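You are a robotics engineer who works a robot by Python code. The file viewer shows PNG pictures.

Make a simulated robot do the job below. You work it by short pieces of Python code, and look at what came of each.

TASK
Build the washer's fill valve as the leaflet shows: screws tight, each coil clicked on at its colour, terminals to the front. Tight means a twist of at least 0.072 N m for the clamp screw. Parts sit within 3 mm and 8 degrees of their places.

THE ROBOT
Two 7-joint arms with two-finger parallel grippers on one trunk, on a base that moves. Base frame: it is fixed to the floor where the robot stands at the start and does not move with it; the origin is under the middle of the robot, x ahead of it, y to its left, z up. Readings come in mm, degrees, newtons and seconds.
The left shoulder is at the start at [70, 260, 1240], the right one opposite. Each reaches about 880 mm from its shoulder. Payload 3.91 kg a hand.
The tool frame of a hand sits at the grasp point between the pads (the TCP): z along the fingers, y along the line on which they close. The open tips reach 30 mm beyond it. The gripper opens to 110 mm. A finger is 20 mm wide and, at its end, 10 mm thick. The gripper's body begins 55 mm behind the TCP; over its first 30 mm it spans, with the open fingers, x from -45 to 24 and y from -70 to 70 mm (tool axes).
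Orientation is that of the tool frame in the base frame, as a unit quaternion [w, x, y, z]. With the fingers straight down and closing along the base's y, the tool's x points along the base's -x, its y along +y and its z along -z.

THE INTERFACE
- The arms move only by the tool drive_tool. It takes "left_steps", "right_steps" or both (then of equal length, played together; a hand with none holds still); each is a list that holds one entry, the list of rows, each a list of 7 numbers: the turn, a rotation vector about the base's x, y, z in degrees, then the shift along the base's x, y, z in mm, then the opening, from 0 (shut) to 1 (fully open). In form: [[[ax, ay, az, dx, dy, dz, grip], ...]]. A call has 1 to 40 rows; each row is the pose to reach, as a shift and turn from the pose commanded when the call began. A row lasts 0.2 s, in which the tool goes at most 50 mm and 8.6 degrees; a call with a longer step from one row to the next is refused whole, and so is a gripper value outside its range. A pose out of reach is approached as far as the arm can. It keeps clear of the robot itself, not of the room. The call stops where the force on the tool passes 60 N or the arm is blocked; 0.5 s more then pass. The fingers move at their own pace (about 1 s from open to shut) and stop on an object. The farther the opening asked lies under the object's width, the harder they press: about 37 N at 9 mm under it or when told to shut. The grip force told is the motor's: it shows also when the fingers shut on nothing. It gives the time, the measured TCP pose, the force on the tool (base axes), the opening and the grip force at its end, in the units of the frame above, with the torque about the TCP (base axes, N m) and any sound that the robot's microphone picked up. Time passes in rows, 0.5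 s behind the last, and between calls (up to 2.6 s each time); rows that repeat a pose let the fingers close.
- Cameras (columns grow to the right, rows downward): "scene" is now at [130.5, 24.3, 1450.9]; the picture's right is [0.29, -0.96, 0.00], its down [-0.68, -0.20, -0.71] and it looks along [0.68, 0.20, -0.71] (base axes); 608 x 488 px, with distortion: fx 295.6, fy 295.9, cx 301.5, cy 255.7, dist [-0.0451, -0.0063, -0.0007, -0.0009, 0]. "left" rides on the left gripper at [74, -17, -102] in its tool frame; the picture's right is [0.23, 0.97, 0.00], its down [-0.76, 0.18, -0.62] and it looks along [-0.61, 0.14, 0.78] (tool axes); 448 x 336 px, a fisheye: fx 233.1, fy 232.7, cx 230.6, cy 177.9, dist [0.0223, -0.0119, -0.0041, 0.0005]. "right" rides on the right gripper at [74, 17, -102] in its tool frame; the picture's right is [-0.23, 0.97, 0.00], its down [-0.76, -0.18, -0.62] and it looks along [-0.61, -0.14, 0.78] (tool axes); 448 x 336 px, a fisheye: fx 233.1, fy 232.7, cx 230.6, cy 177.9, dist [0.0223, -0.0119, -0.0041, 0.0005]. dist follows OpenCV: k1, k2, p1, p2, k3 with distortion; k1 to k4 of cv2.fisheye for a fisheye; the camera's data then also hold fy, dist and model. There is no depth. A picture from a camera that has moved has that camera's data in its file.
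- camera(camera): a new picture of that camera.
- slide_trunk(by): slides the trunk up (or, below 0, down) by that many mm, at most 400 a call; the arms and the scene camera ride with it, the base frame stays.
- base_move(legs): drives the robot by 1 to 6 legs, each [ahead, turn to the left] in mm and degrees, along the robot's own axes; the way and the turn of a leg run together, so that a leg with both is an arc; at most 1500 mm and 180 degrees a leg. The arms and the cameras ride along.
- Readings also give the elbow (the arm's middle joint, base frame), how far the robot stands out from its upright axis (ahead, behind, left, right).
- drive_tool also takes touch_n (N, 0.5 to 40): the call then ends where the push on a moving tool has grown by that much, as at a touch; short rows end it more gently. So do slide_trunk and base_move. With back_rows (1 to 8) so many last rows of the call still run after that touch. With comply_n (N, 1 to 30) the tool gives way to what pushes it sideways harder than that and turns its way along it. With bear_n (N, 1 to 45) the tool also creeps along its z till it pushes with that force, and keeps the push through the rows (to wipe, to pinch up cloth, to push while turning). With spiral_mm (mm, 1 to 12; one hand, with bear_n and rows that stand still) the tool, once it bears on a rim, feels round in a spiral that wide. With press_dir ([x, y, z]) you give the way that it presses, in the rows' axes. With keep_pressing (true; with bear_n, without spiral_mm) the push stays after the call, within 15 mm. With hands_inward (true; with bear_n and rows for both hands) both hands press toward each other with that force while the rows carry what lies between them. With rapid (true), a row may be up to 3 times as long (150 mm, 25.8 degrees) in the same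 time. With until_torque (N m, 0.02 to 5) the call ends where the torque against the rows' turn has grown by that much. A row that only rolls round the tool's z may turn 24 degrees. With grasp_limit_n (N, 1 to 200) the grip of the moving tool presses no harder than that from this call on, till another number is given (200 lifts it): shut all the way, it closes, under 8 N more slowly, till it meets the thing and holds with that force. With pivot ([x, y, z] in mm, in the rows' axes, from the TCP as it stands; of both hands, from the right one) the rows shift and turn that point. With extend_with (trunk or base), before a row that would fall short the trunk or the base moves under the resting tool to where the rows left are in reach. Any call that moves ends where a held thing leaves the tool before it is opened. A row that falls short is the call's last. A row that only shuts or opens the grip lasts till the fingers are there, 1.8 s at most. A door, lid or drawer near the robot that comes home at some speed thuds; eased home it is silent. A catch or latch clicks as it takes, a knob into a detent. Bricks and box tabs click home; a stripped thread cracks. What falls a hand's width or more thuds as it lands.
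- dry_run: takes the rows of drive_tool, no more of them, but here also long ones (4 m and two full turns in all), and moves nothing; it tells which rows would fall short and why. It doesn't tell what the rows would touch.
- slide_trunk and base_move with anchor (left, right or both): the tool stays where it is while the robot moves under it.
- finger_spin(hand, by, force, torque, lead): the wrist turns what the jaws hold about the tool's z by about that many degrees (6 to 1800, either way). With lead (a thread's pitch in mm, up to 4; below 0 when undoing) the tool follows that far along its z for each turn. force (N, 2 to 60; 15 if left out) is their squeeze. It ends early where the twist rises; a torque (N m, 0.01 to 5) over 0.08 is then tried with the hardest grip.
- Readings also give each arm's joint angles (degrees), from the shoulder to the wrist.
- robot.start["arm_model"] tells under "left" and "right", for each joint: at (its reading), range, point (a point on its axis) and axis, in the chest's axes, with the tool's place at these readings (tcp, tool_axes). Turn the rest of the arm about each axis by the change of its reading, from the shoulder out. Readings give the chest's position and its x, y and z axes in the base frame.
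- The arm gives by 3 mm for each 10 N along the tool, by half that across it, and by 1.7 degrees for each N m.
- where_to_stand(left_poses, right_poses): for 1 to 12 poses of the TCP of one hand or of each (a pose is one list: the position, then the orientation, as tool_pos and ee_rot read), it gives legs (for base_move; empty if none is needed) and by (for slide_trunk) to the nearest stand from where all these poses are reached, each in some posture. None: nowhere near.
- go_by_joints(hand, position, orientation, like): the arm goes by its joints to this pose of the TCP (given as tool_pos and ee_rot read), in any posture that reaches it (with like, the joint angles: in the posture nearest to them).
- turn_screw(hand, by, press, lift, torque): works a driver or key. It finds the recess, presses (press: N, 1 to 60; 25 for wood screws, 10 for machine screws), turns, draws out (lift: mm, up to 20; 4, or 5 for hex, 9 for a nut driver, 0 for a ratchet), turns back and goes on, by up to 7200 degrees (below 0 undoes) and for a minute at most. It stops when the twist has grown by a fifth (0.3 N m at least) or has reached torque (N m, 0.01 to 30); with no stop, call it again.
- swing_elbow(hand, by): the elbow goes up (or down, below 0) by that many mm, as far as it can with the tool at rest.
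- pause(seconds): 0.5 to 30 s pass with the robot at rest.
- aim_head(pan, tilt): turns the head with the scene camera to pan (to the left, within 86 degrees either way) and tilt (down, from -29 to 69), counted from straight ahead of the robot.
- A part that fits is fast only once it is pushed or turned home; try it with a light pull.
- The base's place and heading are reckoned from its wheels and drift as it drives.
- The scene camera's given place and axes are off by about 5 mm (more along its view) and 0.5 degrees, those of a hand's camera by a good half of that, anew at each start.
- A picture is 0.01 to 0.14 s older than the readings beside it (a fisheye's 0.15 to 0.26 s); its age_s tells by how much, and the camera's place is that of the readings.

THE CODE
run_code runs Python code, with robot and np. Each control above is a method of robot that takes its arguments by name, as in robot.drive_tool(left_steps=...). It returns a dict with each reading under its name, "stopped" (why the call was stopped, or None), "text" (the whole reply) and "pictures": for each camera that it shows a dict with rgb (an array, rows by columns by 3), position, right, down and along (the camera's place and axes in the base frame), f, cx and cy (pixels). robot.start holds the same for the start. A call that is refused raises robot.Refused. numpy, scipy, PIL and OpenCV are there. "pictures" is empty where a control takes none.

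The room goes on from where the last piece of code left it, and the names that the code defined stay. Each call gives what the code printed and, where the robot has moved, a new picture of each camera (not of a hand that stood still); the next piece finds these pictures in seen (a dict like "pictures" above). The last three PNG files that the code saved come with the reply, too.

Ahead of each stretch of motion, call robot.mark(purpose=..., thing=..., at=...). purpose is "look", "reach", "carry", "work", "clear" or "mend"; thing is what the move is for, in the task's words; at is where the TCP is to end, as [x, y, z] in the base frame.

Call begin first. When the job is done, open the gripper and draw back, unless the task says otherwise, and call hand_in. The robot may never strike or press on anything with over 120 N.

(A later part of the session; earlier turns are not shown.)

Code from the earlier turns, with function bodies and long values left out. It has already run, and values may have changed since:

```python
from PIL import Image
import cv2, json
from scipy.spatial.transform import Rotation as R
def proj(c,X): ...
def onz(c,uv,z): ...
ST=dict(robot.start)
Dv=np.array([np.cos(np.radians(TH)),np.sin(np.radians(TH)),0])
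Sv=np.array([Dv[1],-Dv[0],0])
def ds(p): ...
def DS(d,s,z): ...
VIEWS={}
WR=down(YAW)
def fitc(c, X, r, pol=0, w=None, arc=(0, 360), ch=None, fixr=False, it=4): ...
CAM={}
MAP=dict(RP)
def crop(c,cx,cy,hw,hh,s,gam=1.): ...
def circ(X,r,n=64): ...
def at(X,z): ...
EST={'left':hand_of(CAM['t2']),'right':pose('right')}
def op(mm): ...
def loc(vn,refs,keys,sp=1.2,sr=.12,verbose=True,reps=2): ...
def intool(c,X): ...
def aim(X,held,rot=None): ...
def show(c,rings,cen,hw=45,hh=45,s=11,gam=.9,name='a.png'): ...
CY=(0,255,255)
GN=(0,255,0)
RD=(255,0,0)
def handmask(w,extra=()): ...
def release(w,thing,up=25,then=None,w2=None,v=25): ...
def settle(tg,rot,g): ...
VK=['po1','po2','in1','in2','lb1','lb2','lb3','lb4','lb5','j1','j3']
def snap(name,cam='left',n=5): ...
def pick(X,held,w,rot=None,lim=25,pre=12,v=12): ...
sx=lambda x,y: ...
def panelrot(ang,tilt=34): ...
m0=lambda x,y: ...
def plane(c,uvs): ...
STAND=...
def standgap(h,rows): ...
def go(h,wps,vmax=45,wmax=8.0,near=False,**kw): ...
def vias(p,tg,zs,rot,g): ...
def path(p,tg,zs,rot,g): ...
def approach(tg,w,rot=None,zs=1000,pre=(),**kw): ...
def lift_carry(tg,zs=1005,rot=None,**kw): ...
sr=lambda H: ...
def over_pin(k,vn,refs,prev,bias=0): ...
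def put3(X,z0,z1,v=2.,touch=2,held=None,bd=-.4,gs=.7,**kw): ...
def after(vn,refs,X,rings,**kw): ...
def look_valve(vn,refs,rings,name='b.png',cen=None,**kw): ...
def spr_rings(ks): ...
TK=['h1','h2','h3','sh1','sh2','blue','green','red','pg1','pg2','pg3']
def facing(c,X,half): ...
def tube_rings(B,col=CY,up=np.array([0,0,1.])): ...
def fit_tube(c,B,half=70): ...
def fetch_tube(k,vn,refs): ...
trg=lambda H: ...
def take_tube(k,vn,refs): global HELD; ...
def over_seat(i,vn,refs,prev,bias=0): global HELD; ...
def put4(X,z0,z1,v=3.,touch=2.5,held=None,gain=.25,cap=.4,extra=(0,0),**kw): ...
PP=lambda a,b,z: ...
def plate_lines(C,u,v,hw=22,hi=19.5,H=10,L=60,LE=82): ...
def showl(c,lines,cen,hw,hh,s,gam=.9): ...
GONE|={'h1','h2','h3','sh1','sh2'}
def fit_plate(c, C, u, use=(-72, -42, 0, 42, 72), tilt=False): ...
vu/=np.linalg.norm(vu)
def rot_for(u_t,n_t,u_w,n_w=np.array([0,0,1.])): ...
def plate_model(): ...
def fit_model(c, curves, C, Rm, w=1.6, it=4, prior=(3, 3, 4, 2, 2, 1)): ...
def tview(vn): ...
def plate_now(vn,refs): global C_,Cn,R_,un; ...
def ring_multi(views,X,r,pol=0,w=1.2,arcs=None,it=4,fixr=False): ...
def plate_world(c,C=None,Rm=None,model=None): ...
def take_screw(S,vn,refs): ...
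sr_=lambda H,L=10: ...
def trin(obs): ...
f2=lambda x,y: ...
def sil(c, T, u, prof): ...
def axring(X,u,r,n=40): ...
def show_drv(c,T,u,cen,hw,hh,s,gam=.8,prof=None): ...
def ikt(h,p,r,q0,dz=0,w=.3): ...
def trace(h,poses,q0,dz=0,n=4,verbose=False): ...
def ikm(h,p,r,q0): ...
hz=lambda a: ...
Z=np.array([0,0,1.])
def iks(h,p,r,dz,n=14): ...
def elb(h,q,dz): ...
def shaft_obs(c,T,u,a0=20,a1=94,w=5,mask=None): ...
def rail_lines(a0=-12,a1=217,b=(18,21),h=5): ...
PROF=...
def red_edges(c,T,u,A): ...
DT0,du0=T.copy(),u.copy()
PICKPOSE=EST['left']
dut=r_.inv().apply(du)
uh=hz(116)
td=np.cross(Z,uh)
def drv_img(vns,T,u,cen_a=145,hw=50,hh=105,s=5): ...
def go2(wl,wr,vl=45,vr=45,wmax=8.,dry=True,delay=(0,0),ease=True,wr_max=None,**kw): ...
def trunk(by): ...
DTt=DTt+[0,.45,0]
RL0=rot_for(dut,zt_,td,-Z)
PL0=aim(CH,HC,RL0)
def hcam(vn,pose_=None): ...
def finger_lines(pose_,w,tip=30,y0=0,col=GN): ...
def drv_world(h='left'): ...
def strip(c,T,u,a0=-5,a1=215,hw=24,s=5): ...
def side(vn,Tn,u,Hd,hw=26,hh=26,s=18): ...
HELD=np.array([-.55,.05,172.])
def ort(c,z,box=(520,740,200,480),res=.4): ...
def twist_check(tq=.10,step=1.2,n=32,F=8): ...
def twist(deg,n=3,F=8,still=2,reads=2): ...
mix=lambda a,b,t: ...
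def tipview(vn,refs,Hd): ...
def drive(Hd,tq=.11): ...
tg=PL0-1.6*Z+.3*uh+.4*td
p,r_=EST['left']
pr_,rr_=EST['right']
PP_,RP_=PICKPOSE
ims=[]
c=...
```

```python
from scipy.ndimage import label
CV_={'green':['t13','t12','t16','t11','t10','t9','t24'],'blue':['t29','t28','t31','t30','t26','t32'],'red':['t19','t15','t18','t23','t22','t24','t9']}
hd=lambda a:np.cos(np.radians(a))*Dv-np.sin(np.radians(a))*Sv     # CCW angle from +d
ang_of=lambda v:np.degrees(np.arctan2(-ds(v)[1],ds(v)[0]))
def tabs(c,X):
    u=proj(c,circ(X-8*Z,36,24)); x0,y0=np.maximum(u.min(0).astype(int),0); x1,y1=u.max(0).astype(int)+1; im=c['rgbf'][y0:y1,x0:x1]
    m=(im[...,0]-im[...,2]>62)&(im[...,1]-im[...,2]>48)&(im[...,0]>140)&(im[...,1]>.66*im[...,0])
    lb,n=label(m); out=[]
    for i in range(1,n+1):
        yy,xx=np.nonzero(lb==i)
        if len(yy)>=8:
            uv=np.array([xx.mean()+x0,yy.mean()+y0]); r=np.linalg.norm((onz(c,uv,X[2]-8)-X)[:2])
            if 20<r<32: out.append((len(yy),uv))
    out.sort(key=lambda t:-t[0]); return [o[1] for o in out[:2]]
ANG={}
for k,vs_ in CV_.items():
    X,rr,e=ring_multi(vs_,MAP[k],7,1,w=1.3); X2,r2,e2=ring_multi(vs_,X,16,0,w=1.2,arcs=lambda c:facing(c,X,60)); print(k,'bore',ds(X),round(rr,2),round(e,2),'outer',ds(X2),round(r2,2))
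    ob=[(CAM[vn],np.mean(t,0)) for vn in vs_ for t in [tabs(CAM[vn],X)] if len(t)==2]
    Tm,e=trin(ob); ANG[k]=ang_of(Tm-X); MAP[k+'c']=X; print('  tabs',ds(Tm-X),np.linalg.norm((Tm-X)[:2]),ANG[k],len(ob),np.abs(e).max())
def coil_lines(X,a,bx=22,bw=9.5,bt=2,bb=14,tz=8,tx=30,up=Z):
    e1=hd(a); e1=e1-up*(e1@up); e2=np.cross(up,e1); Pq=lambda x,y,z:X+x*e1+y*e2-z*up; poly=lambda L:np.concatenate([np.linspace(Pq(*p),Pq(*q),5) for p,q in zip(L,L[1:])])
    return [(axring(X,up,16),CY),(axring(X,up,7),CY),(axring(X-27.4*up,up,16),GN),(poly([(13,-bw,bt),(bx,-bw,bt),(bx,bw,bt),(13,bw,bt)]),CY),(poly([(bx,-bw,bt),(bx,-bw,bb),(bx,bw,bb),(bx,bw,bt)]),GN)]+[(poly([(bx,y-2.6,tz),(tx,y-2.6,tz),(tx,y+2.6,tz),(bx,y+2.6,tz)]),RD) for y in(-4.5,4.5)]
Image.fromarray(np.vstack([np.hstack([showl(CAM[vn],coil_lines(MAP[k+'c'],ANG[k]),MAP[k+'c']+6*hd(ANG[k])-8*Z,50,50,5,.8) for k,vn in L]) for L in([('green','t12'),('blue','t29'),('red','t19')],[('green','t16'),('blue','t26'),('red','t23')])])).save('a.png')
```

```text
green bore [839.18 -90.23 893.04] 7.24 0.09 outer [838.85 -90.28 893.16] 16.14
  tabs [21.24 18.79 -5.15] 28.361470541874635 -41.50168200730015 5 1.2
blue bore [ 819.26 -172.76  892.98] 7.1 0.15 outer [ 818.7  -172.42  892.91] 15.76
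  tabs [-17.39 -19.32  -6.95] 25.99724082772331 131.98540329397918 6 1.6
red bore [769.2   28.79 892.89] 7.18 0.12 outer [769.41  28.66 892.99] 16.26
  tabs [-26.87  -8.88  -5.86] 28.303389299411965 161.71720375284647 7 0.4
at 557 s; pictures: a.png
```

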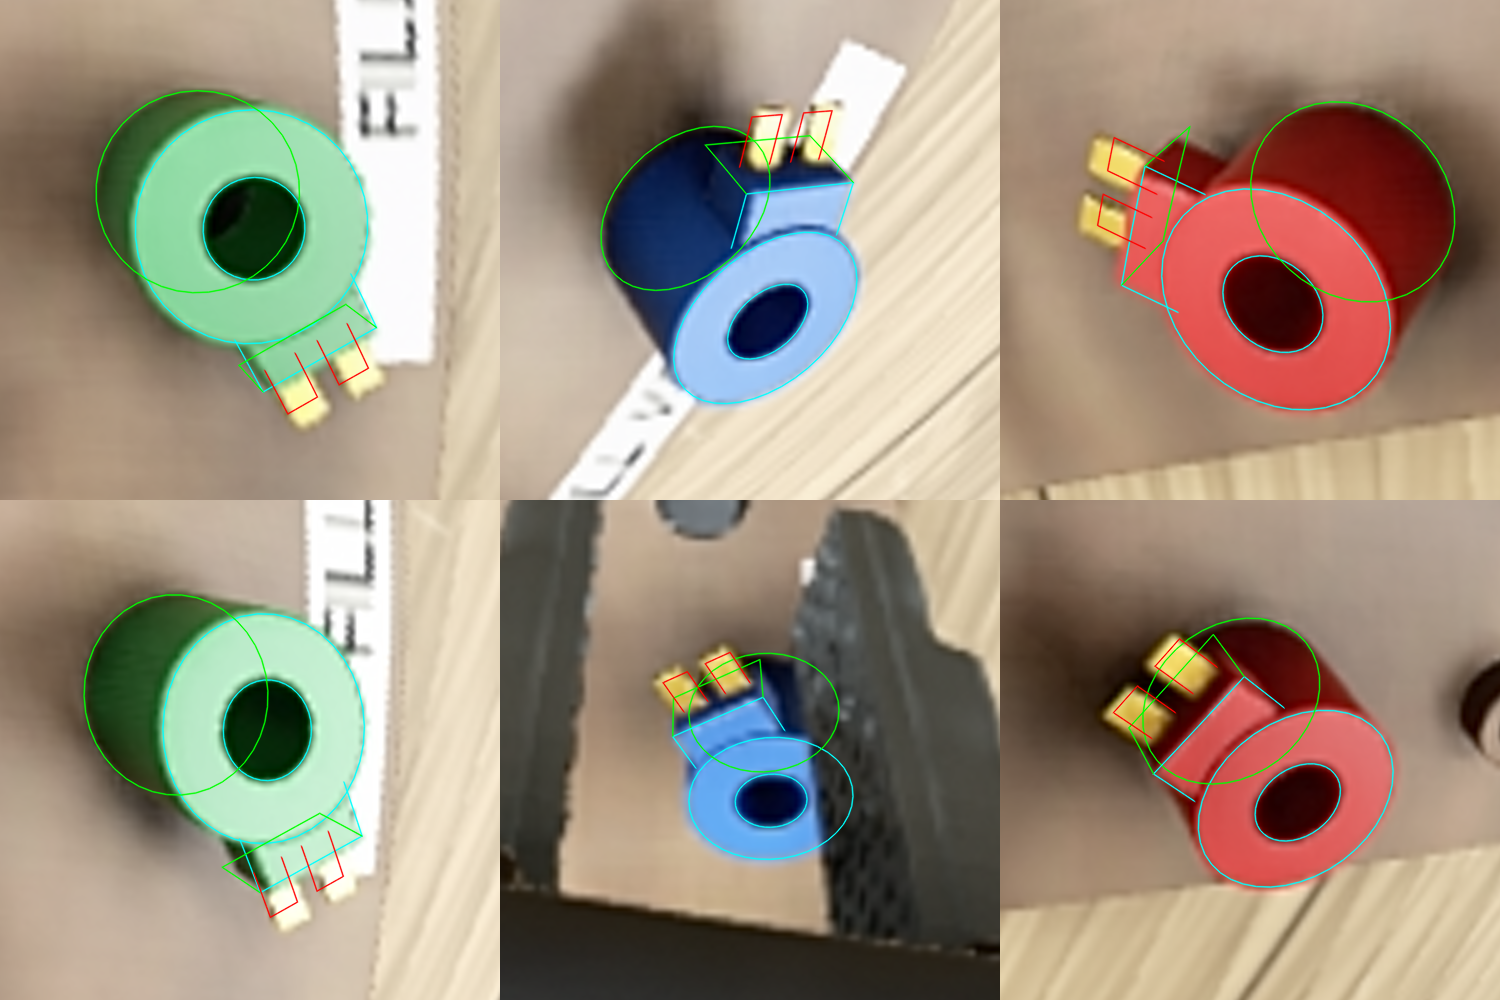

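```python
TUBE={}
for i,vs_ in((1,['d4','d5','v52','v49']),(2,['d4','d5','v52','v57','v59']),(3,['d4','d5','v57','v59','v58'])):
    X,rr,e=ring_multi(vs_,at(MAP['ch%d'%i],950),6.2,0,w=.9,arcs=lambda c,i=i:tuple(np.array(facing(c,MAP['ch%d'%i],75))+180),fixr=True); TUBE[i]=X; print(i,ds(X-at(MAP['ch%d'%i],0)),e)
def coil_lines(X,a,bx=23,bw=9,bt=1,bb=12,tz=6,tx=32.5,up=Z):
    e1=hd(a); e1=e1-up*(e1@up); e2=np.cross(up,e1); Pq=lambda x,y,z:X+x*e1+y*e2-z*up; poly=lambda L:np.concatenate([np.linspace(Pq(*p),Pq(*q),5) for p,q in zip(L,L[1:])])
    return [(axring(X,up,16),CY),(axring(X,up,7.15),CY),(axring(X-27.4*up,up,16),GN),(poly([(13,-bw,bt),(bx,-bw,bt),(bx,bw,bt),(13,bw,bt)]),CY)]+[(poly([(bx,y-2.6,tz),(tx,y-2.6,tz),(tx,y+2.6,tz),(bx,y+2.6,tz)]),RD) for y in(-4.5,4.5)]
def coil_model():
    t=np.linspace(0,2*np.pi,40); seg=np.linspace; t2=np.radians(np.linspace(42,318,36))
    return [np.c_[7.15*np.cos(t),7.15*np.sin(t),0*t],np.c_[16*np.cos(t2),16*np.sin(t2),0*t2],seg([23,-8,-1],[23,8,-1],10),seg([15,9,-1],[22,9,-1],6),seg([15,-9,-1],[22,-9,-1],6)]+[seg([25,y,-6],[31.5,y,-6],6) for y in(-7.1,-1.9,1.9,7.1)]
def fit_coil(c,X,a,prior=(1,1,.3,.1,.1,3),m=None):
    C_,R_,e,n,sd=fit_model(c,m or coil_model(),X,np.c_[hd(a),np.cross(Z,hd(a)),Z],prior=prior,w=1.8); print('coil',ds(C_-X),'angle',ang_of(R_[:,0]).round(1),round(e,2),n); return C_,ang_of(R_[:,0])
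PSI=-122.; HCO=np.array([5.5,.6,20.5]); yawrot=lambda a:R.from_euler('z',a,degrees=True)*WR
def fetch_coil(k,vn,refs,pre,zs=985):
    X=MAP[k+'c']; rot=yawrot(PSI+ANG[k]); robot.mark(purpose='reach',thing=k+' coil',at=list(aim(X,HCO,rot)))
    approach(aim(X+26*Z,HCO,rot),48,rot=rot,zs=zs,pre=pre)
    snap(vn); c=loc(vn,refs,[q for q in TK if q not in GONE]); C_,a=fit_coil(c,X,ANG[k]); MAP[k+'c']=at(C_,X[2]); ANG[k]=a
    Image.fromarray(showl(c,coil_lines(MAP[k+'c'],a),X,55,60,8,.8)).save('a.png')
release(46,'screwdriver',up=42,v=22)
snap('t41'); p=EST['left'][0]
fetch_coil('red','t42',['t22','t24','t18','t16','t34'],pre=[(at(p,968)+25*Dv,mix(RP_,yawrot(40),.2),op(48))],zs=968)
Image.fromarray(VIEWS['t41']['rgb']).save('b.png')
```

```text
1 [ -0.36   0.17 950.75] 0.15898442365200952
2 [ -0.63  -0.6  949.57] 0.20164386949329072
3 [ -0.89   0.19 949.67] 0.18042608656289277
left t=559.5 read [627.77  12.02 950.5 ] est [626.16  12.37 949.08] rot [ 0.3 -0.  21.3] F [-0.5 -0.1  0.5] T [-0.01, 0.01, -0.03] open 46.5 gf 0.0 stop: 
left t=561.7 read [772.63  32.48 942.3 ] est [772.25  33.4  939.39] rot [-0.3 -0.2 39.5] F [-0.1 -0.   0.2] T [0.0, 0.0, 0.02] open 48.4 gf 0.0 stop: 
t42 dpos [-1.31 -0.25 -0.22] drot [-0.14  0.05 -0.15] sd [0.08 0.16 0.09] patches [23, 31, 35, 27, 3] res {'green': [-0.3, 0.0], 'red': [0.2, 0.1]}
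   hand [772.84  32.48 943.27] [-0.42 -0.23 39.64] est was [772.25  33.4  939.39] read [772.63  32.48 942.3 ]
coil [-0.64 -0.77  2.39] angle 161.8 0.26 122
at 562 s; pictures: scene, left, a.png, b.png
```

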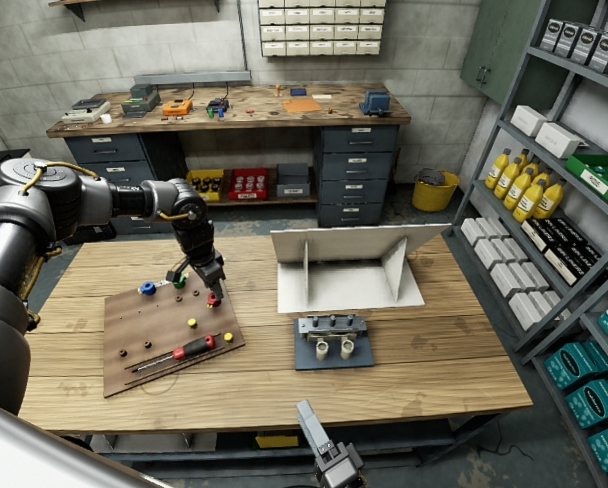

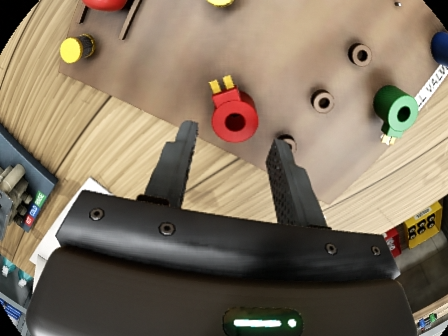

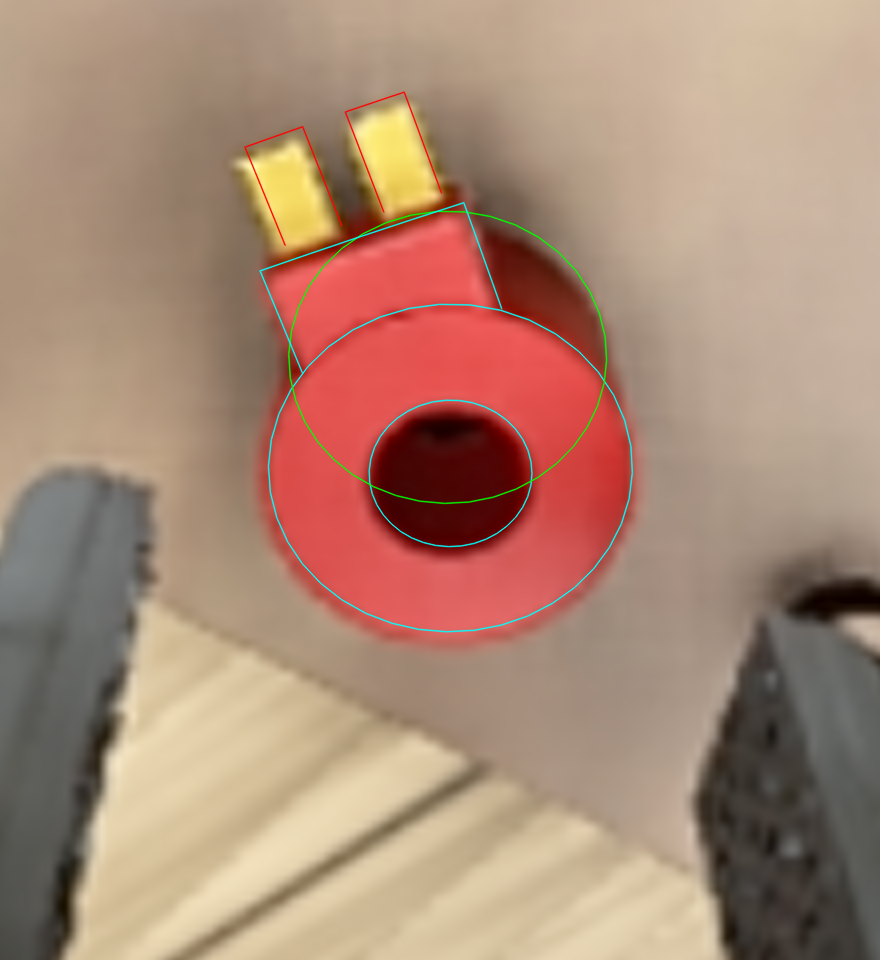

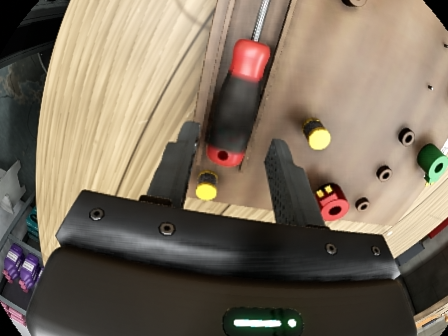

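```python
MAP['redc']=DS(769.2,28.79,892.95)
def coil_model():
    t=np.linspace(0,2*np.pi,40); seg=np.linspace; t2=np.radians(np.linspace(42,318,36))
    return [np.c_[7.2*np.cos(t),7.2*np.sin(t),0*t],np.c_[16.2*np.cos(t2),16.2*np.sin(t2),0*t2],seg([23.2,-8,-1],[23.2,8,-1],10),seg([15,9,-1],[22,9,-1],6),seg([15,-9,-1],[22,-9,-1],6)]+[seg([25,y,-6],[31.5,y,-6],6) for y in(-7.5,-1.8,1.8,7.5)]
def fit_coil(c,X,a,prior=(1,1,.02,.02,.02,3),m=None):
    C_,R_,e,n,sd=fit_model(c,m or coil_model(),X,np.c_[hd(a),np.cross(Z,hd(a)),Z],prior=prior,w=1.8); print('coil',ds(C_-X),'angle',ang_of(R_[:,0]).round(1),round(e,2),n); return C_,ang_of(R_[:,0])
C_,a=fit_coil(CAM['t42'],MAP['redc'],ANG['red']); MAP['redc']=at(C_,892.95); ANG['red']=a
def take_coil(k,vn,refs):
    global HELD,HANG
    X=MAP[k+'c']; rot=yawrot(PSI+ANG[k]); pick(X,HCO,42,rot=rot,lim=200,pre=14,v=12); GONE.add(k)
    snap(vn); c=loc(vn,refs,[q for q in TK if q not in GONE]); p,r_=EST['left']
    m=coil_model(); t2=np.radians(np.r_[np.linspace(-80,-42,8)]); t3=np.radians(np.linspace(115,185,10)); m[1]=np.c_[16.2*np.cos(t2),16.2*np.sin(t2),0*t2]; m.append(np.c_[16.2*np.cos(t3),16.2*np.sin(t3),0*t3])
    C_,a=fit_coil(c,X,ANG[k],m=m); HELD=intool(c,C_); HANG=r_.inv().apply(hd(a)); print('held',HELD,'terminal in tool',np.degrees(np.arctan2(-HANG[1],HANG[0])).round(1),'tilt',r_.inv().apply(-Z)*57.3)
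    Image.fromarray(showl(c,coil_lines(C_,a),X,55,60,8,.8)).save('a.png'); assert 30<ST['left_opening']<34
take_coil('red','t43',['t22','t24','t18','t16','t42'])
```

```text
coil [ 0.22 -0.16  0.  ] angle 161.9 0.25 122
left t=563.9 read [772.18  34.03 912.4 ] est [772.48  33.23 913.45] rot [ 0.2 -0.1 40. ] F [ 0.3 -0.7  0.6] T [0.02, -0.01, 0.03] open 31.8 gf 37.1 stop: 
t43 dpos [-1.65 -0.61 -0.91] drot [-0.06  0.12 -0.07] sd [0.13 0.25 0.08] patches [11, 7, 12, 4, 32] res {'green': [-0.0, -0.1]}
   hand [772.1   33.44 912.3 ] [ 0.08 -0.01 40.21] est was [772.48  33.23 913.45] read [772.18  34.03 912.4 ]
coil [-0.16  0.55  0.  ] angle 161.8 0.25 104
held [ 5.07  0.57 19.35] terminal in tool 31.5 tilt [-0.07 -0.02 57.3 ]
at 564 s; pictures: scene, left, a.png
```

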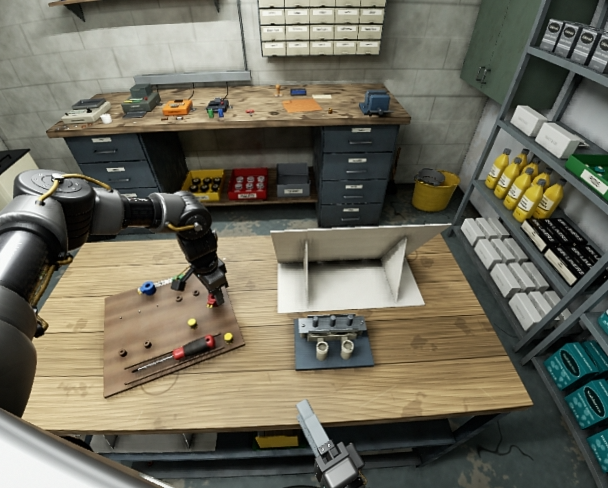

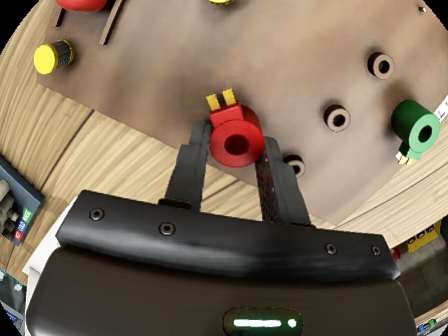

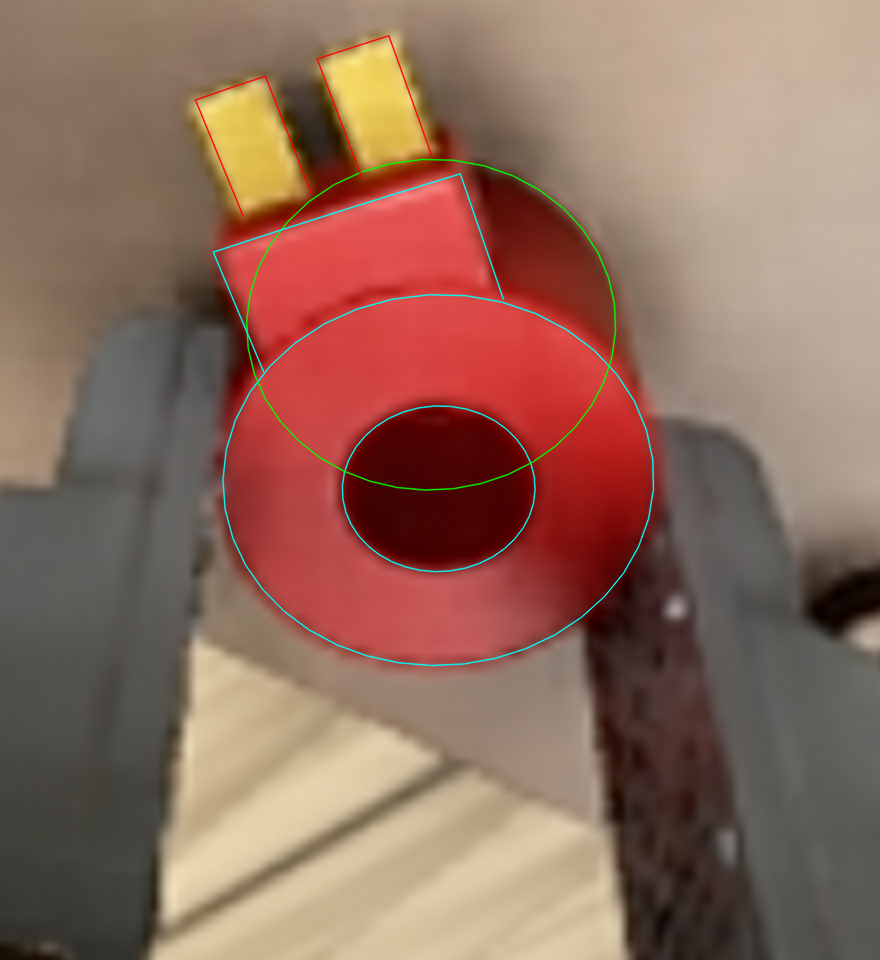

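```python
def yaw_of(r): return ang_of(r.apply([0,1,0]))
def arcpath(pts,y0,y1,fr,g):
    # pts: positions; yaw goes from y0 to y1 with the fractions fr
    out=[];prev=None
    for q,f_ in zip(pts,fr):
        if prev is not None and abs((f_-prev[1])*(y1-y0))>100: out.append(((prev[0]+q)/2,yawrot(y0+(y1-y0)*(f_+prev[1])/2),g))
        out.append((q,yawrot(y0+(y1-y0)*f_),g)); prev=(q,f_)
    return out
FRONT=0.-.24     # the valve's own front, CCW from +d (its axis is turned 0.24 deg)
FRONT=ang_of(np.cross(Z,vu))
def over_tube(k,i,vn,refs,y0,zs=1022):
    global RC
    p,r_=EST['left']; y1=FRONT-90-np.degrees(np.arctan2(-HANG[1],HANG[0])); RC=yawrot(y1)
    X=at(TUBE[i],950.3+27.4+8); tg=aim(X,HELD,RC); robot.mark(purpose='carry',thing=k+' coil',at=list(aim(at(X,947.4),HELD,RC)))
    v1=DS(690,70,zs); u_=(v1-p)*[1,1,0]; u_/=np.linalg.norm(u_); L=np.linalg.norm((v1-p)[:2])
    pts=[p+3*Z,p+14*Z,p+40*Z,at(p,p[2]+75)+u_*min(30,L*.3),v1,DS(645,175,zs),at(tg,zs)-25*Sv]
    w=arcpath(pts,y0,y1,[0,0,0,.1,.42,.72,1],0); w[0]=(w[0][0],r_,0); w[1]=(w[1][0],r_,0)
    go('left',w+[(tg+12*Z-4*Sv,RC,0)]+settle(tg,RC,0),dry=True,ease=False,vmax=40)
    return coil_view(vn,refs,i)
def coil_view(vn,refs,i,name='a.png'):
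    global HELD
    snap(vn); VIEWS[vn]['extra']=[np.r_[axring(HELD,Z,18),axring(HELD+28*Z,Z,18)],np.array([HELD+34*HANG+dz*Z+w*np.cross(Z,HANG) for dz in(0,12) for w in(-11,11)]+[HELD])]
    c=loc(vn,refs,[q for q in VK if q[:2]!='po']); p,r_=EST['left']; X=p+r_.apply(HELD); a=ang_of(r_.apply(HANG))
    m=coil_model(); t2=np.radians(np.linspace(-80,-42,8)); t3=np.radians(np.linspace(115,185,10)); m[1]=np.c_[16.2*np.cos(t2),16.2*np.sin(t2),0*t2]; m.append(np.c_[16.2*np.cos(t3),16.2*np.sin(t3),0*t3])
    C_,a=fit_coil(c,X,a,m=m); print('coil top',ds(C_-at(TUBE[i],947.4)),'in tool',intool(c,C_))
    Image.fromarray(showl(c,coil_lines(X,a)+[(circ(at(TUBE[j],950.3),6.2),RD) for j in TUBE],X,85,70,7,.8)).save(name); return C_,a
for i in TUBE: TUBE[i]=at(TUBE[i]*.7+MAP['ch%d'%i]*.3,950.3)
C_,a=over_tube('red',3,'c0',['d4','d5','v52','v37','v13'],yaw_of(EST['left'][1]))
```

```text
Traceback (most recent call last):
  File "code183", line 28, in <module>
    C_,a=over_tube('red',3,'c0',['d4','d5','v52','v37','v13'],yaw_of(EST['left'][1]))
         ~~~~~~~~~^^^^^^^^^^^^^^^^^^^^^^^^^^^^^^^^^^^^^^^^^^^^^^^^^^^^^^^^^^^^^^^^^^^
  File "code183", line 18, in over_tube
    go('left',w+[(tg+12*Z-4*Sv,RC,0)]+settle(tg,RC,0),dry=True,ease=False,vmax=40)
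    ~~^^^^^^^^^^^^^^^^^^^^^^^^^^^^^^^^^^^^^^^^^^^^^^^^^^^^^^^^^^^^^^^^^^^^^^^^^^^^
  File "code86", line 15, in go
    if g<25 and not near: raise RuntimeError('stand too near: %.0f'%g)
                          ^^^^^^^^^^^^^^^^^^^^^^^^^^^^^^^^^^^^^^^^^^^^
RuntimeError: stand too near: 20
at 564 s; pictures: none, as the robot has not moved
```

```python
def gap_at(p,rr,g=0):
    sph=[([0,0,15],15+g*55+10),([0,0,-30],g*55+28),([-10,45,-80],45),([-10,-45,-80],45),([0,0,-130],72),([0,0,-190],75),([80,-17,-108],32)]
    L=[(np.linalg.norm(STAND-(p+rr.apply(c_)),axis=1).min()-rad,i) for i,(c_,rad) in enumerate(sph)]; g_,i=min(L); c_=p+rr.apply(sph[i][0]); return round(g_),i,ds(STAND[np.linalg.norm(STAND-c_,axis=1).argmin()]).round()
for i in(3,2,1):
    for z in(985.7,965,947.4): print(i,z,gap_at(aim(at(TUBE[i],z),HELD,RC),RC))
for d_,s_,y in((690,70,-28),(668,122,-52),(645,175,-76),(645,220,-87),(645,270,-99),(630,270,-99),(645,320,-111)): print(d_,s_,y,gap_at(DS(d_,s_,1022),yawrot(y)))
```

```text
3 985.7 (27, 6, array([ 780.,  412., 1121.]))
3 965 (33, 6, array([ 780.,  412., 1121.]))
3 947.4 (42, 6, array([ 790.,  412., 1104.]))
2 985.7 (26, 6, array([ 780.,  367., 1121.]))
2 965 (33, 6, array([ 780.,  367., 1121.]))
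2 947.4 (42, 6, array([ 789.,  367., 1104.]))
1 985.7 (26, 6, array([ 779.,  323., 1121.]))
1 965 (32, 6, array([ 779.,  323., 1121.]))
1 947.4 (41, 6, array([ 789.,  323., 1104.]))
690 70 -28 (74, 2, array([ 777.,  205., 1121.]))
668 122 -52 (55, 2, array([ 777.,  205., 1121.]))
645 175 -76 (57, 6, array([ 777.,  205., 1121.]))
645 220 -87 (22, 6, array([ 777.,  205., 1121.]))
645 270 -99 (20, 6, array([ 778.,  264., 1121.]))
630 270 -99 (35, 6, array([ 778.,  264., 1121.]))
645 320 -111 (22, 6, array([ 779.,  338., 1121.]))
at 564 s; pictures: none, as the robot has not moved
```

```python
def over_tube(k,i,vn,refs,y0,zs=1022):
    global RC
    p,r_=EST['left']; y1=FRONT-90-np.degrees(np.arctan2(-HANG[1],HANG[0])); RC=yawrot(y1)
    X=at(TUBE[i],950.3+27.4+8); tg=aim(X,HELD,RC); robot.mark(purpose='carry',thing=k+' coil',at=list(aim(at(X,947.4),HELD,RC)))
    v1=DS(680,70,zs); u_=(v1-p)*[1,1,0]; u_/=np.linalg.norm(u_); L=np.linalg.norm((v1-p)[:2])
    pts=[p+3*Z,p+14*Z,p+40*Z,at(p,p[2]+75)+u_*min(30,L*.3),v1,DS(625,180,zs),at(tg,zs)-28*Sv-16*Dv]
    w=arcpath(pts,y0,y1,[0,0,0,.1,.42,.72,1],0); w[0]=(w[0][0],r_,0); w[1]=(w[1][0],r_,0)
    go('left',w+[(tg+12*Z-5*Sv-3*Dv,RC,0)]+settle(tg,RC,0),dry=True,ease=False,vmax=40)
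    return coil_view(vn,refs,i)
C_,a=over_tube('red',3,'c0',['d4','d5','v52','v37','v13'],yaw_of(EST['left'][1]))
```

```text
left t=570.7 read [ 643.24  385.24 1004.5 ] est [ 644.57  384.49 1005.05] rot [  -0.3    0.3 -121.5] F [-0.5 -0.1 -0.2] T [-0.02, 0.0, -0.02] open 31.8 gf 36.9 stop: 
c0 dpos [2.39 3.28 0.84] drot [-0.11  0.    0.05] sd [0.12 0.12 0.15] patches [95, 94, 26, 42, 26] res {'lb1': [0.0, -0.0], 'lb3': [0.1, -0.0], 'lb4': [0.0, 0.1], 'j3': [-0.8, -0.1]}
   hand [ 647.43  387.33 1006.33] [  -0.31    0.42 -121.37] est was [ 644.57  384.49 1005.05] read [ 643.24  385.24 1004.5 ]
coil [ 0.02 -0.24  0.  ] angle -0.3 0.21 76
coil top [ 2.86  2.75 39.61] in tool [ 4.96  0.36 19.34]
at 571 s; pictures: scene, left, a.png
```

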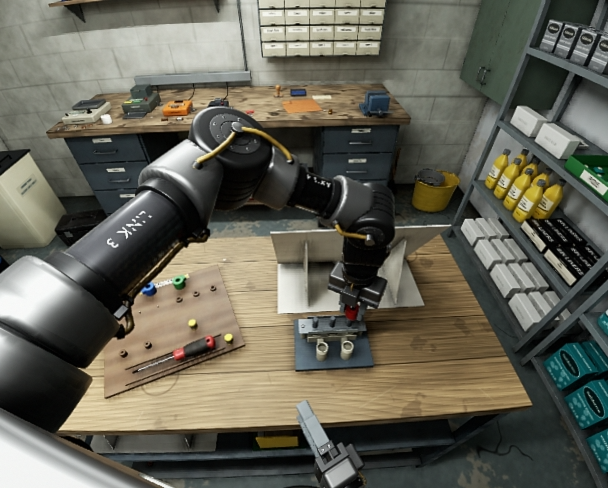

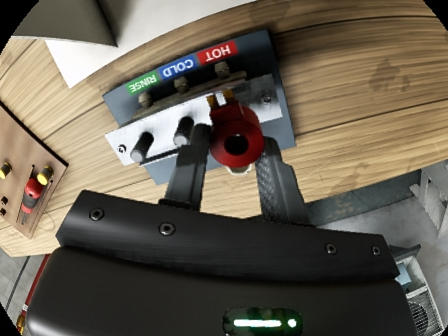

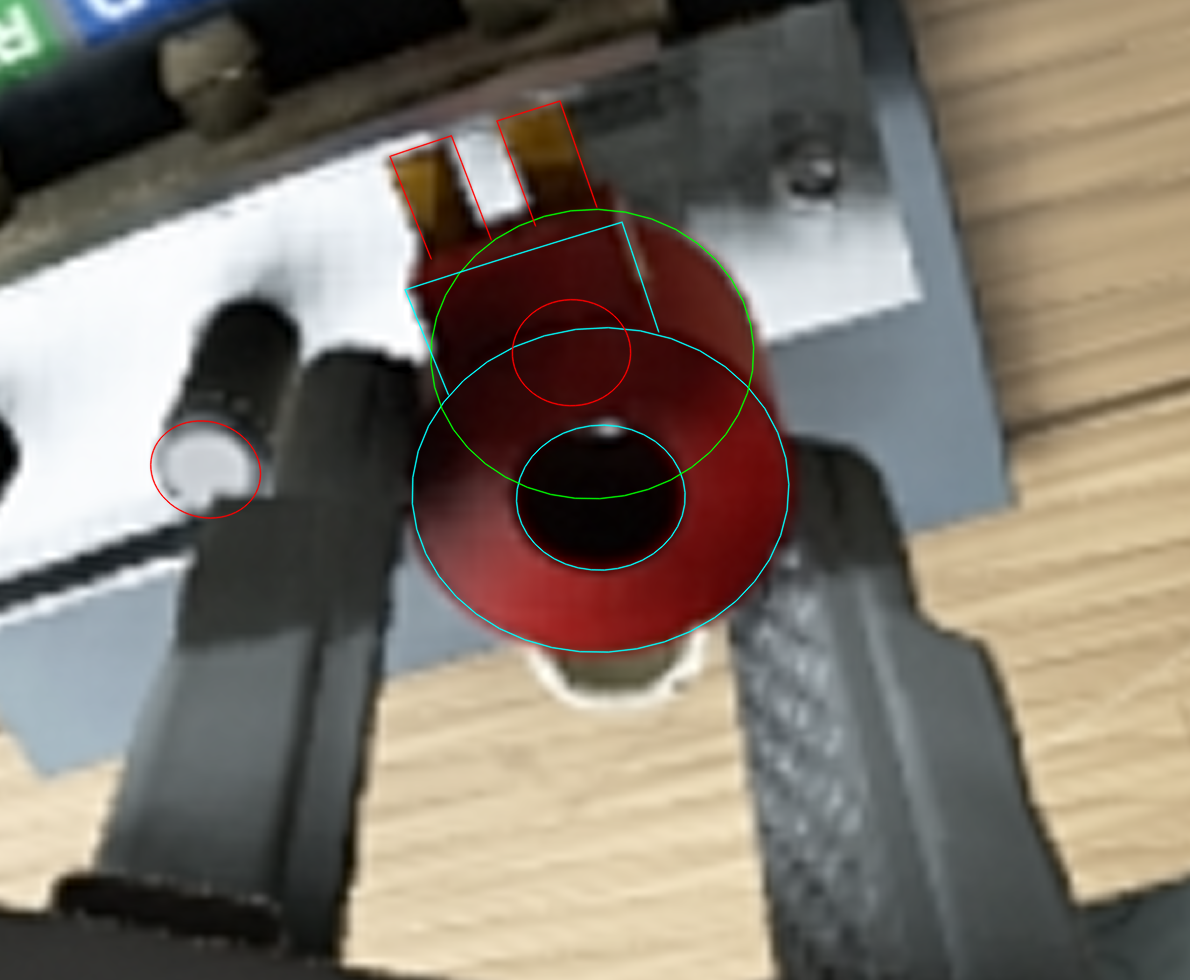

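```python
c=CAM['c0']
for j in(1,2):
    Y,rr,e,n=fitc(c,at(MAP['ch%d'%j],951),5,-1,w=1.3); print(j,ds(Y-at(MAP['ch%d'%j],951)),rr,e)
for i in TUBE: TUBE[i]=at(MAP['ch%d'%i]-.15*Dv,950.3)
HELD=np.array([5.0,.45,19.35])
def lower_coil(i,vn,refs):
    X=at(TUBE[i],947.4); p,r_=EST['left']; off=(p+r_.apply(HELD)-X)*[1,1,0]; n=np.linalg.norm(off); keep=off/n*min(.15*n,.3); print('correct',ds(keep-off))
    go('left',[(aim(X+keep+35.5*Z,HELD,RC),RC,0),(aim(X+keep+33*Z,HELD,RC),RC,0),(aim(X+keep-1*Z,HELD,RC),RC,0)],vmax=3.6,touch_n=4,ease=False)
    return coil_view(vn,refs,i)
C_,a=lower_coil(3,'c1',['d4','d5','c0','v37'])
```

```text
1 [-0.53  0.15  0.  ] 4.86296522901199 0.1704225013778903
2 [-0.03  0.36  0.  ] 4.589937734948252 0.20281316694898274
correct [-2.18 -2.75  0.  ]
Traceback (most recent call last):
  File "code186", line 10, in <module>
    C_,a=lower_coil(3,'c1',['d4','d5','c0','v37'])
         ~~~~~~~~~~^^^^^^^^^^^^^^^^^^^^^^^^^^^^^^^
  File "code186", line 8, in lower_coil
    go('left',[(aim(X+keep+35.5*Z,HELD,RC),RC,0),(aim(X+keep+33*Z,HELD,RC),RC,0),(aim(X+keep-1*Z,HELD,RC),RC,0)],vmax=3.6,touch_n=4,ease=False)
    ~~^^^^^^^^^^^^^^^^^^^^^^^^^^^^^^^^^^^^^^^^^^^^^^^^^^^^^^^^^^^^^^^^^^^^^^^^^^^^^^^^^^^^^^^^^^^^^^^^^^^^^^^^^^^^^^^^^^^^^^^^^^^^^^^^^^^^^^^^^
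  File "code86", line 15, in go
    if g<25 and not near: raise RuntimeError('stand too near: %.0f'%g)
                          ^^^^^^^^^^^^^^^^^^^^^^^^^^^^^^^^^^^^^^^^^^^^
RuntimeError: stand too near: 25
at 571 s; pictures: none, as the robot has not moved
```

```python
def lower_coil(i,vn,refs):
    X=at(TUBE[i],947.4); p,r_=EST['left']; off=(p+r_.apply(HELD)-X)*[1,1,0]; n=np.linalg.norm(off); keep=off/n*min(.15*n,.3); print('correct',ds(keep-off),gap_at(p,r_))
    assert gap_at(p,r_)[0]>18
    go('left',[(aim(X+keep+35.5*Z,HELD,RC),RC,0),(aim(X+keep+33*Z,HELD,RC),RC,0),(aim(X+keep-1*Z,HELD,RC),RC,0)],vmax=3.6,touch_n=4,ease=False,near=True)
    return coil_view(vn,refs,i)
C_,a=lower_coil(3,'c1',['d4','d5','c0','v37'])
```

```text
correct [-2.18 -2.75  0.  ] (24, 6, array([ 780.,  412., 1121.]))
left t=574.1 read [642.92 382.71 965.  ] est [642.92 382.71 965.  ] rot [   0.     0.  -121.5] F [-0.8 -0.4 -2.1] T [-0.04, -0.08, 0.0] open 31.8 gf 36.8 stop: stopped in row 13 (left hand): the force on the tool changed by as much as 
    heard: snap
c1 dpos [1.3  4.59 0.16] drot [-0.11 -0.14  0.01] sd [0.09 0.09 0.1 ] patches [62, 64, 103, 34] res {'lb1': [0.0, -0.0], 'lb3': [0.2, 0.0], 'lb4': [0.1, 0.1], 'j3': [-0.7, 0.5]}
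   hand [645.16 384.81 967.06] [   0.01   -0.01 -121.36] est was [642.92 382.71 965.  ] read [642.92 382.71 965.  ]
coil [-0.3  -0.11  0.  ] angle -0.2 0.26 52
coil top [-0.19  0.21  0.31] in tool [ 4.69  0.52 19.35]
at 574 s; pictures: scene, left, a.png
```

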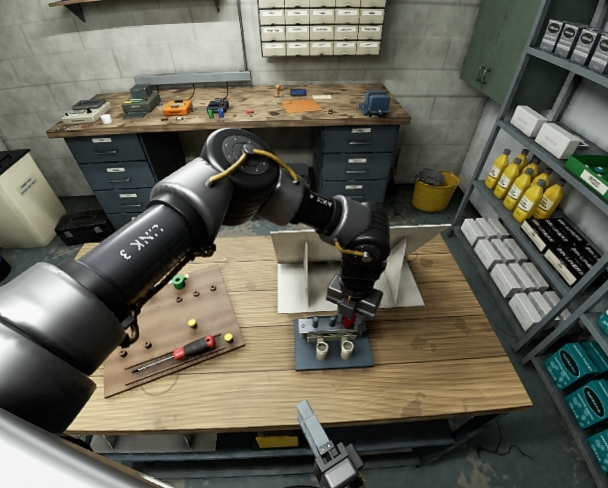

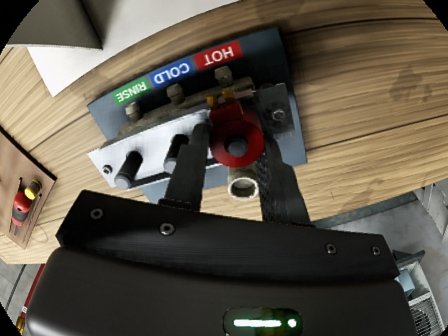

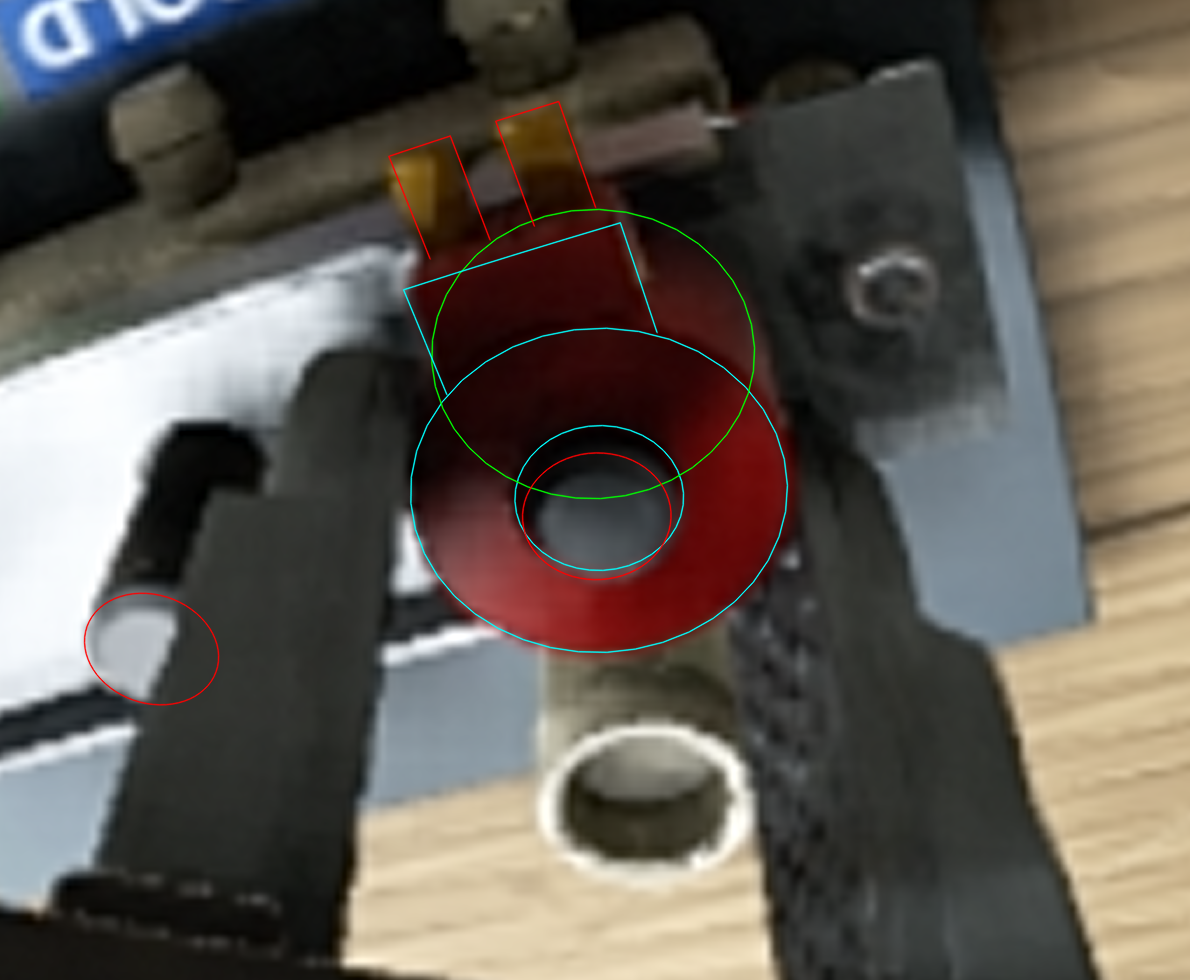

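```python
def press_pull(thing,down_,up_):
    p,r_=EST['left']; robot.mark(purpose='work',thing=thing,at=list(p))
    go('left',[(p-down_*Z,r_,0)],vmax=1.3,hold=2,ease=False); print('   press',ST['left_mean force'])
    go('left',[(p+up_*Z,r_,0)],vmax=1.3,hold=3,ease=False); print('   pull',ST['left_mean force'])
press_pull('red coil',3.2,.5)
C_,a=coil_view('c2',['d4','d5','c0','c1'],3)
```

```text
left t=575.2 read [642.92 382.71 965.  ] est [645.16 384.81 963.86] rot [   0.1    0.1 -121.5] F [-0.5 -0.6  4.8] T [-0.02, -0.04, 0.0] open 31.8 gf 37.2 stop: 
   press [-0.8, 0.55, 4.44]
left t=576.5 read [642.92 382.71 965.  ] est [645.16 384.81 967.56] rot [   0.1    0.1 -121.5] F [ 2.3  0.3 -2.8] T [-0.06, -0.07, -0.01] open 31.8 gf 36.7 stop: 
   pull [1.99, 1.07, -1.98]
c2 dpos [1.3  4.62 0.19] drot [-0.11 -0.14  0.02] sd [0.08 0.08 0.09] patches [64, 65, 102, 110] res {'lb1': [0.1, -0.0], 'lb3': [0.2, 0.0], 'lb4': [0.1, 0.1], 'j3': [-0.7, 0.5]}
   hand [645.12 384.79 967.06] [   0.05    0.   -121.35] est was [645.16 384.81 967.56] read [642.92 382.71 965.  ]
coil [-0.16 -0.12  0.  ] angle -0.1 0.26 51
coil top [-0.07  0.18  0.31] in tool [ 4.8   0.44 19.35]
at 577 s; pictures: scene, a.png
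```

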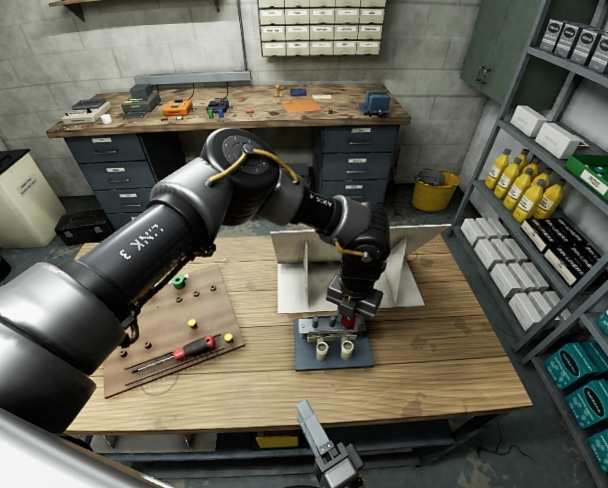

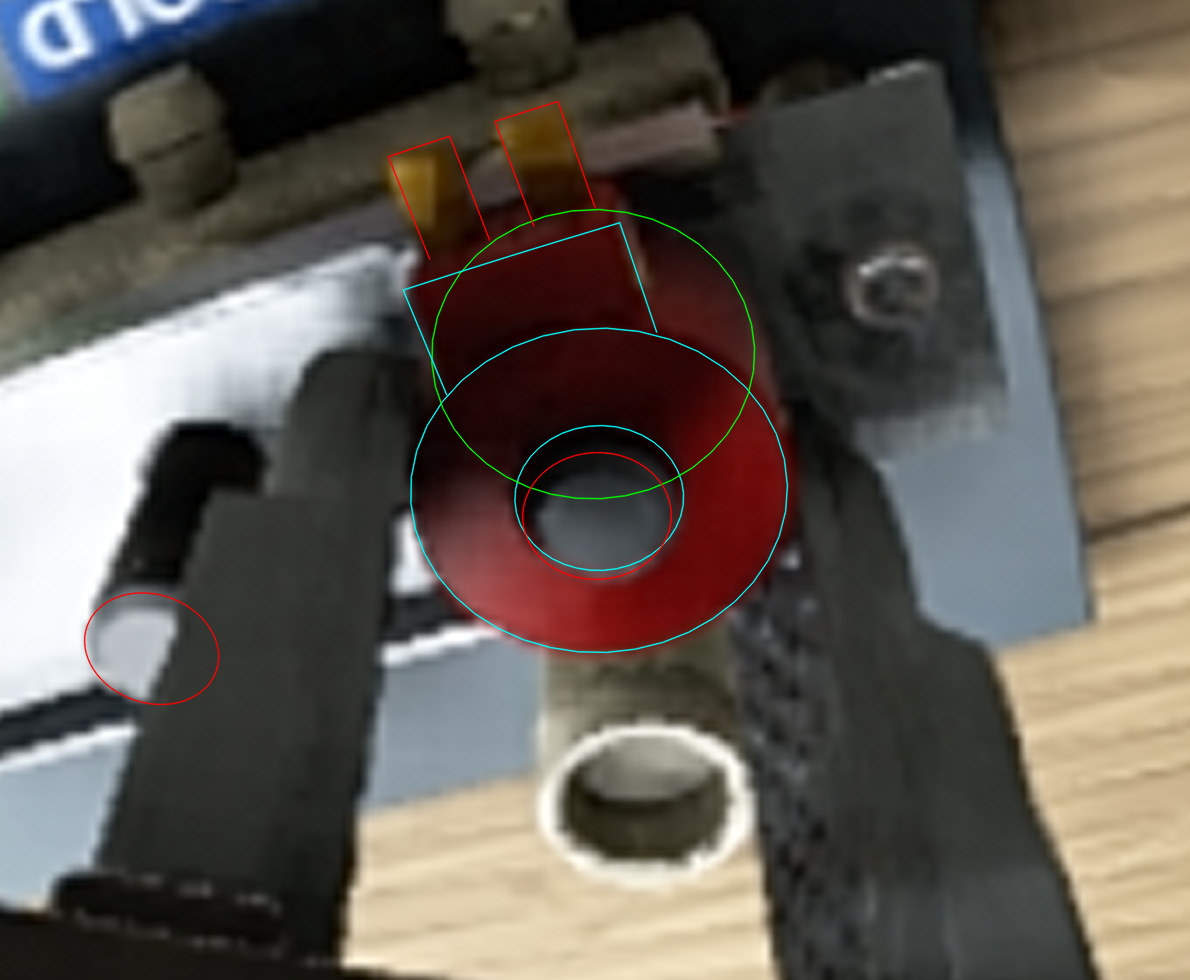

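```python
def leave_valve(y1,zs=1000,w0=37.5,w1=48):
    p,r_=EST['left']; y0=yaw_of(r_); y0-=360*(y0>100)
    pts=[at(p,zs+5)-14*Dv-24*Sv,DS(625,180,zs),DS(680,70,zs)]
    return arcpath(pts,y0,y1,[0,.3,.62],op(w1))
def next_coil(k,vn,refs,thing):
    release(37.5,thing,up=22,v=11)
    snap(vn+'x')
    fetch_coil(k,vn,refs,pre=leave_valve(PSI+ANG[k]),zs=985)
next_coil('blue','t44',['t26','t28','t10','t24','t27'],'red coil')
im,o=crop(VIEWS['t44x'],215,120,110,80,4,.7); Image.fromarray(im).save('b.png')
```

```text
left t=577.9 read [642.57 381.25 987.8 ] est [645.12 384.79 989.06] rot [   0.5   -0.3 -121.4] F [-0.2  0.  -0.7] T [0.01, -0.04, -0.04] open 37.8 gf 0.0 stop: 
left t=583.1 read [ 817.47 -171.46  940.9 ] est [ 819.62 -167.24  939.48] rot [-0.2 -0.4  9.9] F [0.5 0.8 0.2] T [-0.01, 0.02, -0.01] open 47.9 gf 0.1 stop: 
t44 dpos [-0.1   0.76  1.25] drot [ 0.08  0.12 -0.24] sd [0.08 0.21 0.2 ] patches [66, 30, 27, 10, 58] res {'blue': [-0.3, -0.2], 'pg2': [0.3, 0.4]}
   hand [ 818.18 -170.46  940.63] [-0.06 -0.24  9.98] est was [ 819.62 -167.24  939.48] read [ 817.47 -171.46  940.9 ]
coil [0.06 0.01 0.  ] angle 131.9 0.24 122
at 583 s; pictures: scene, left, a.png, b.png
```

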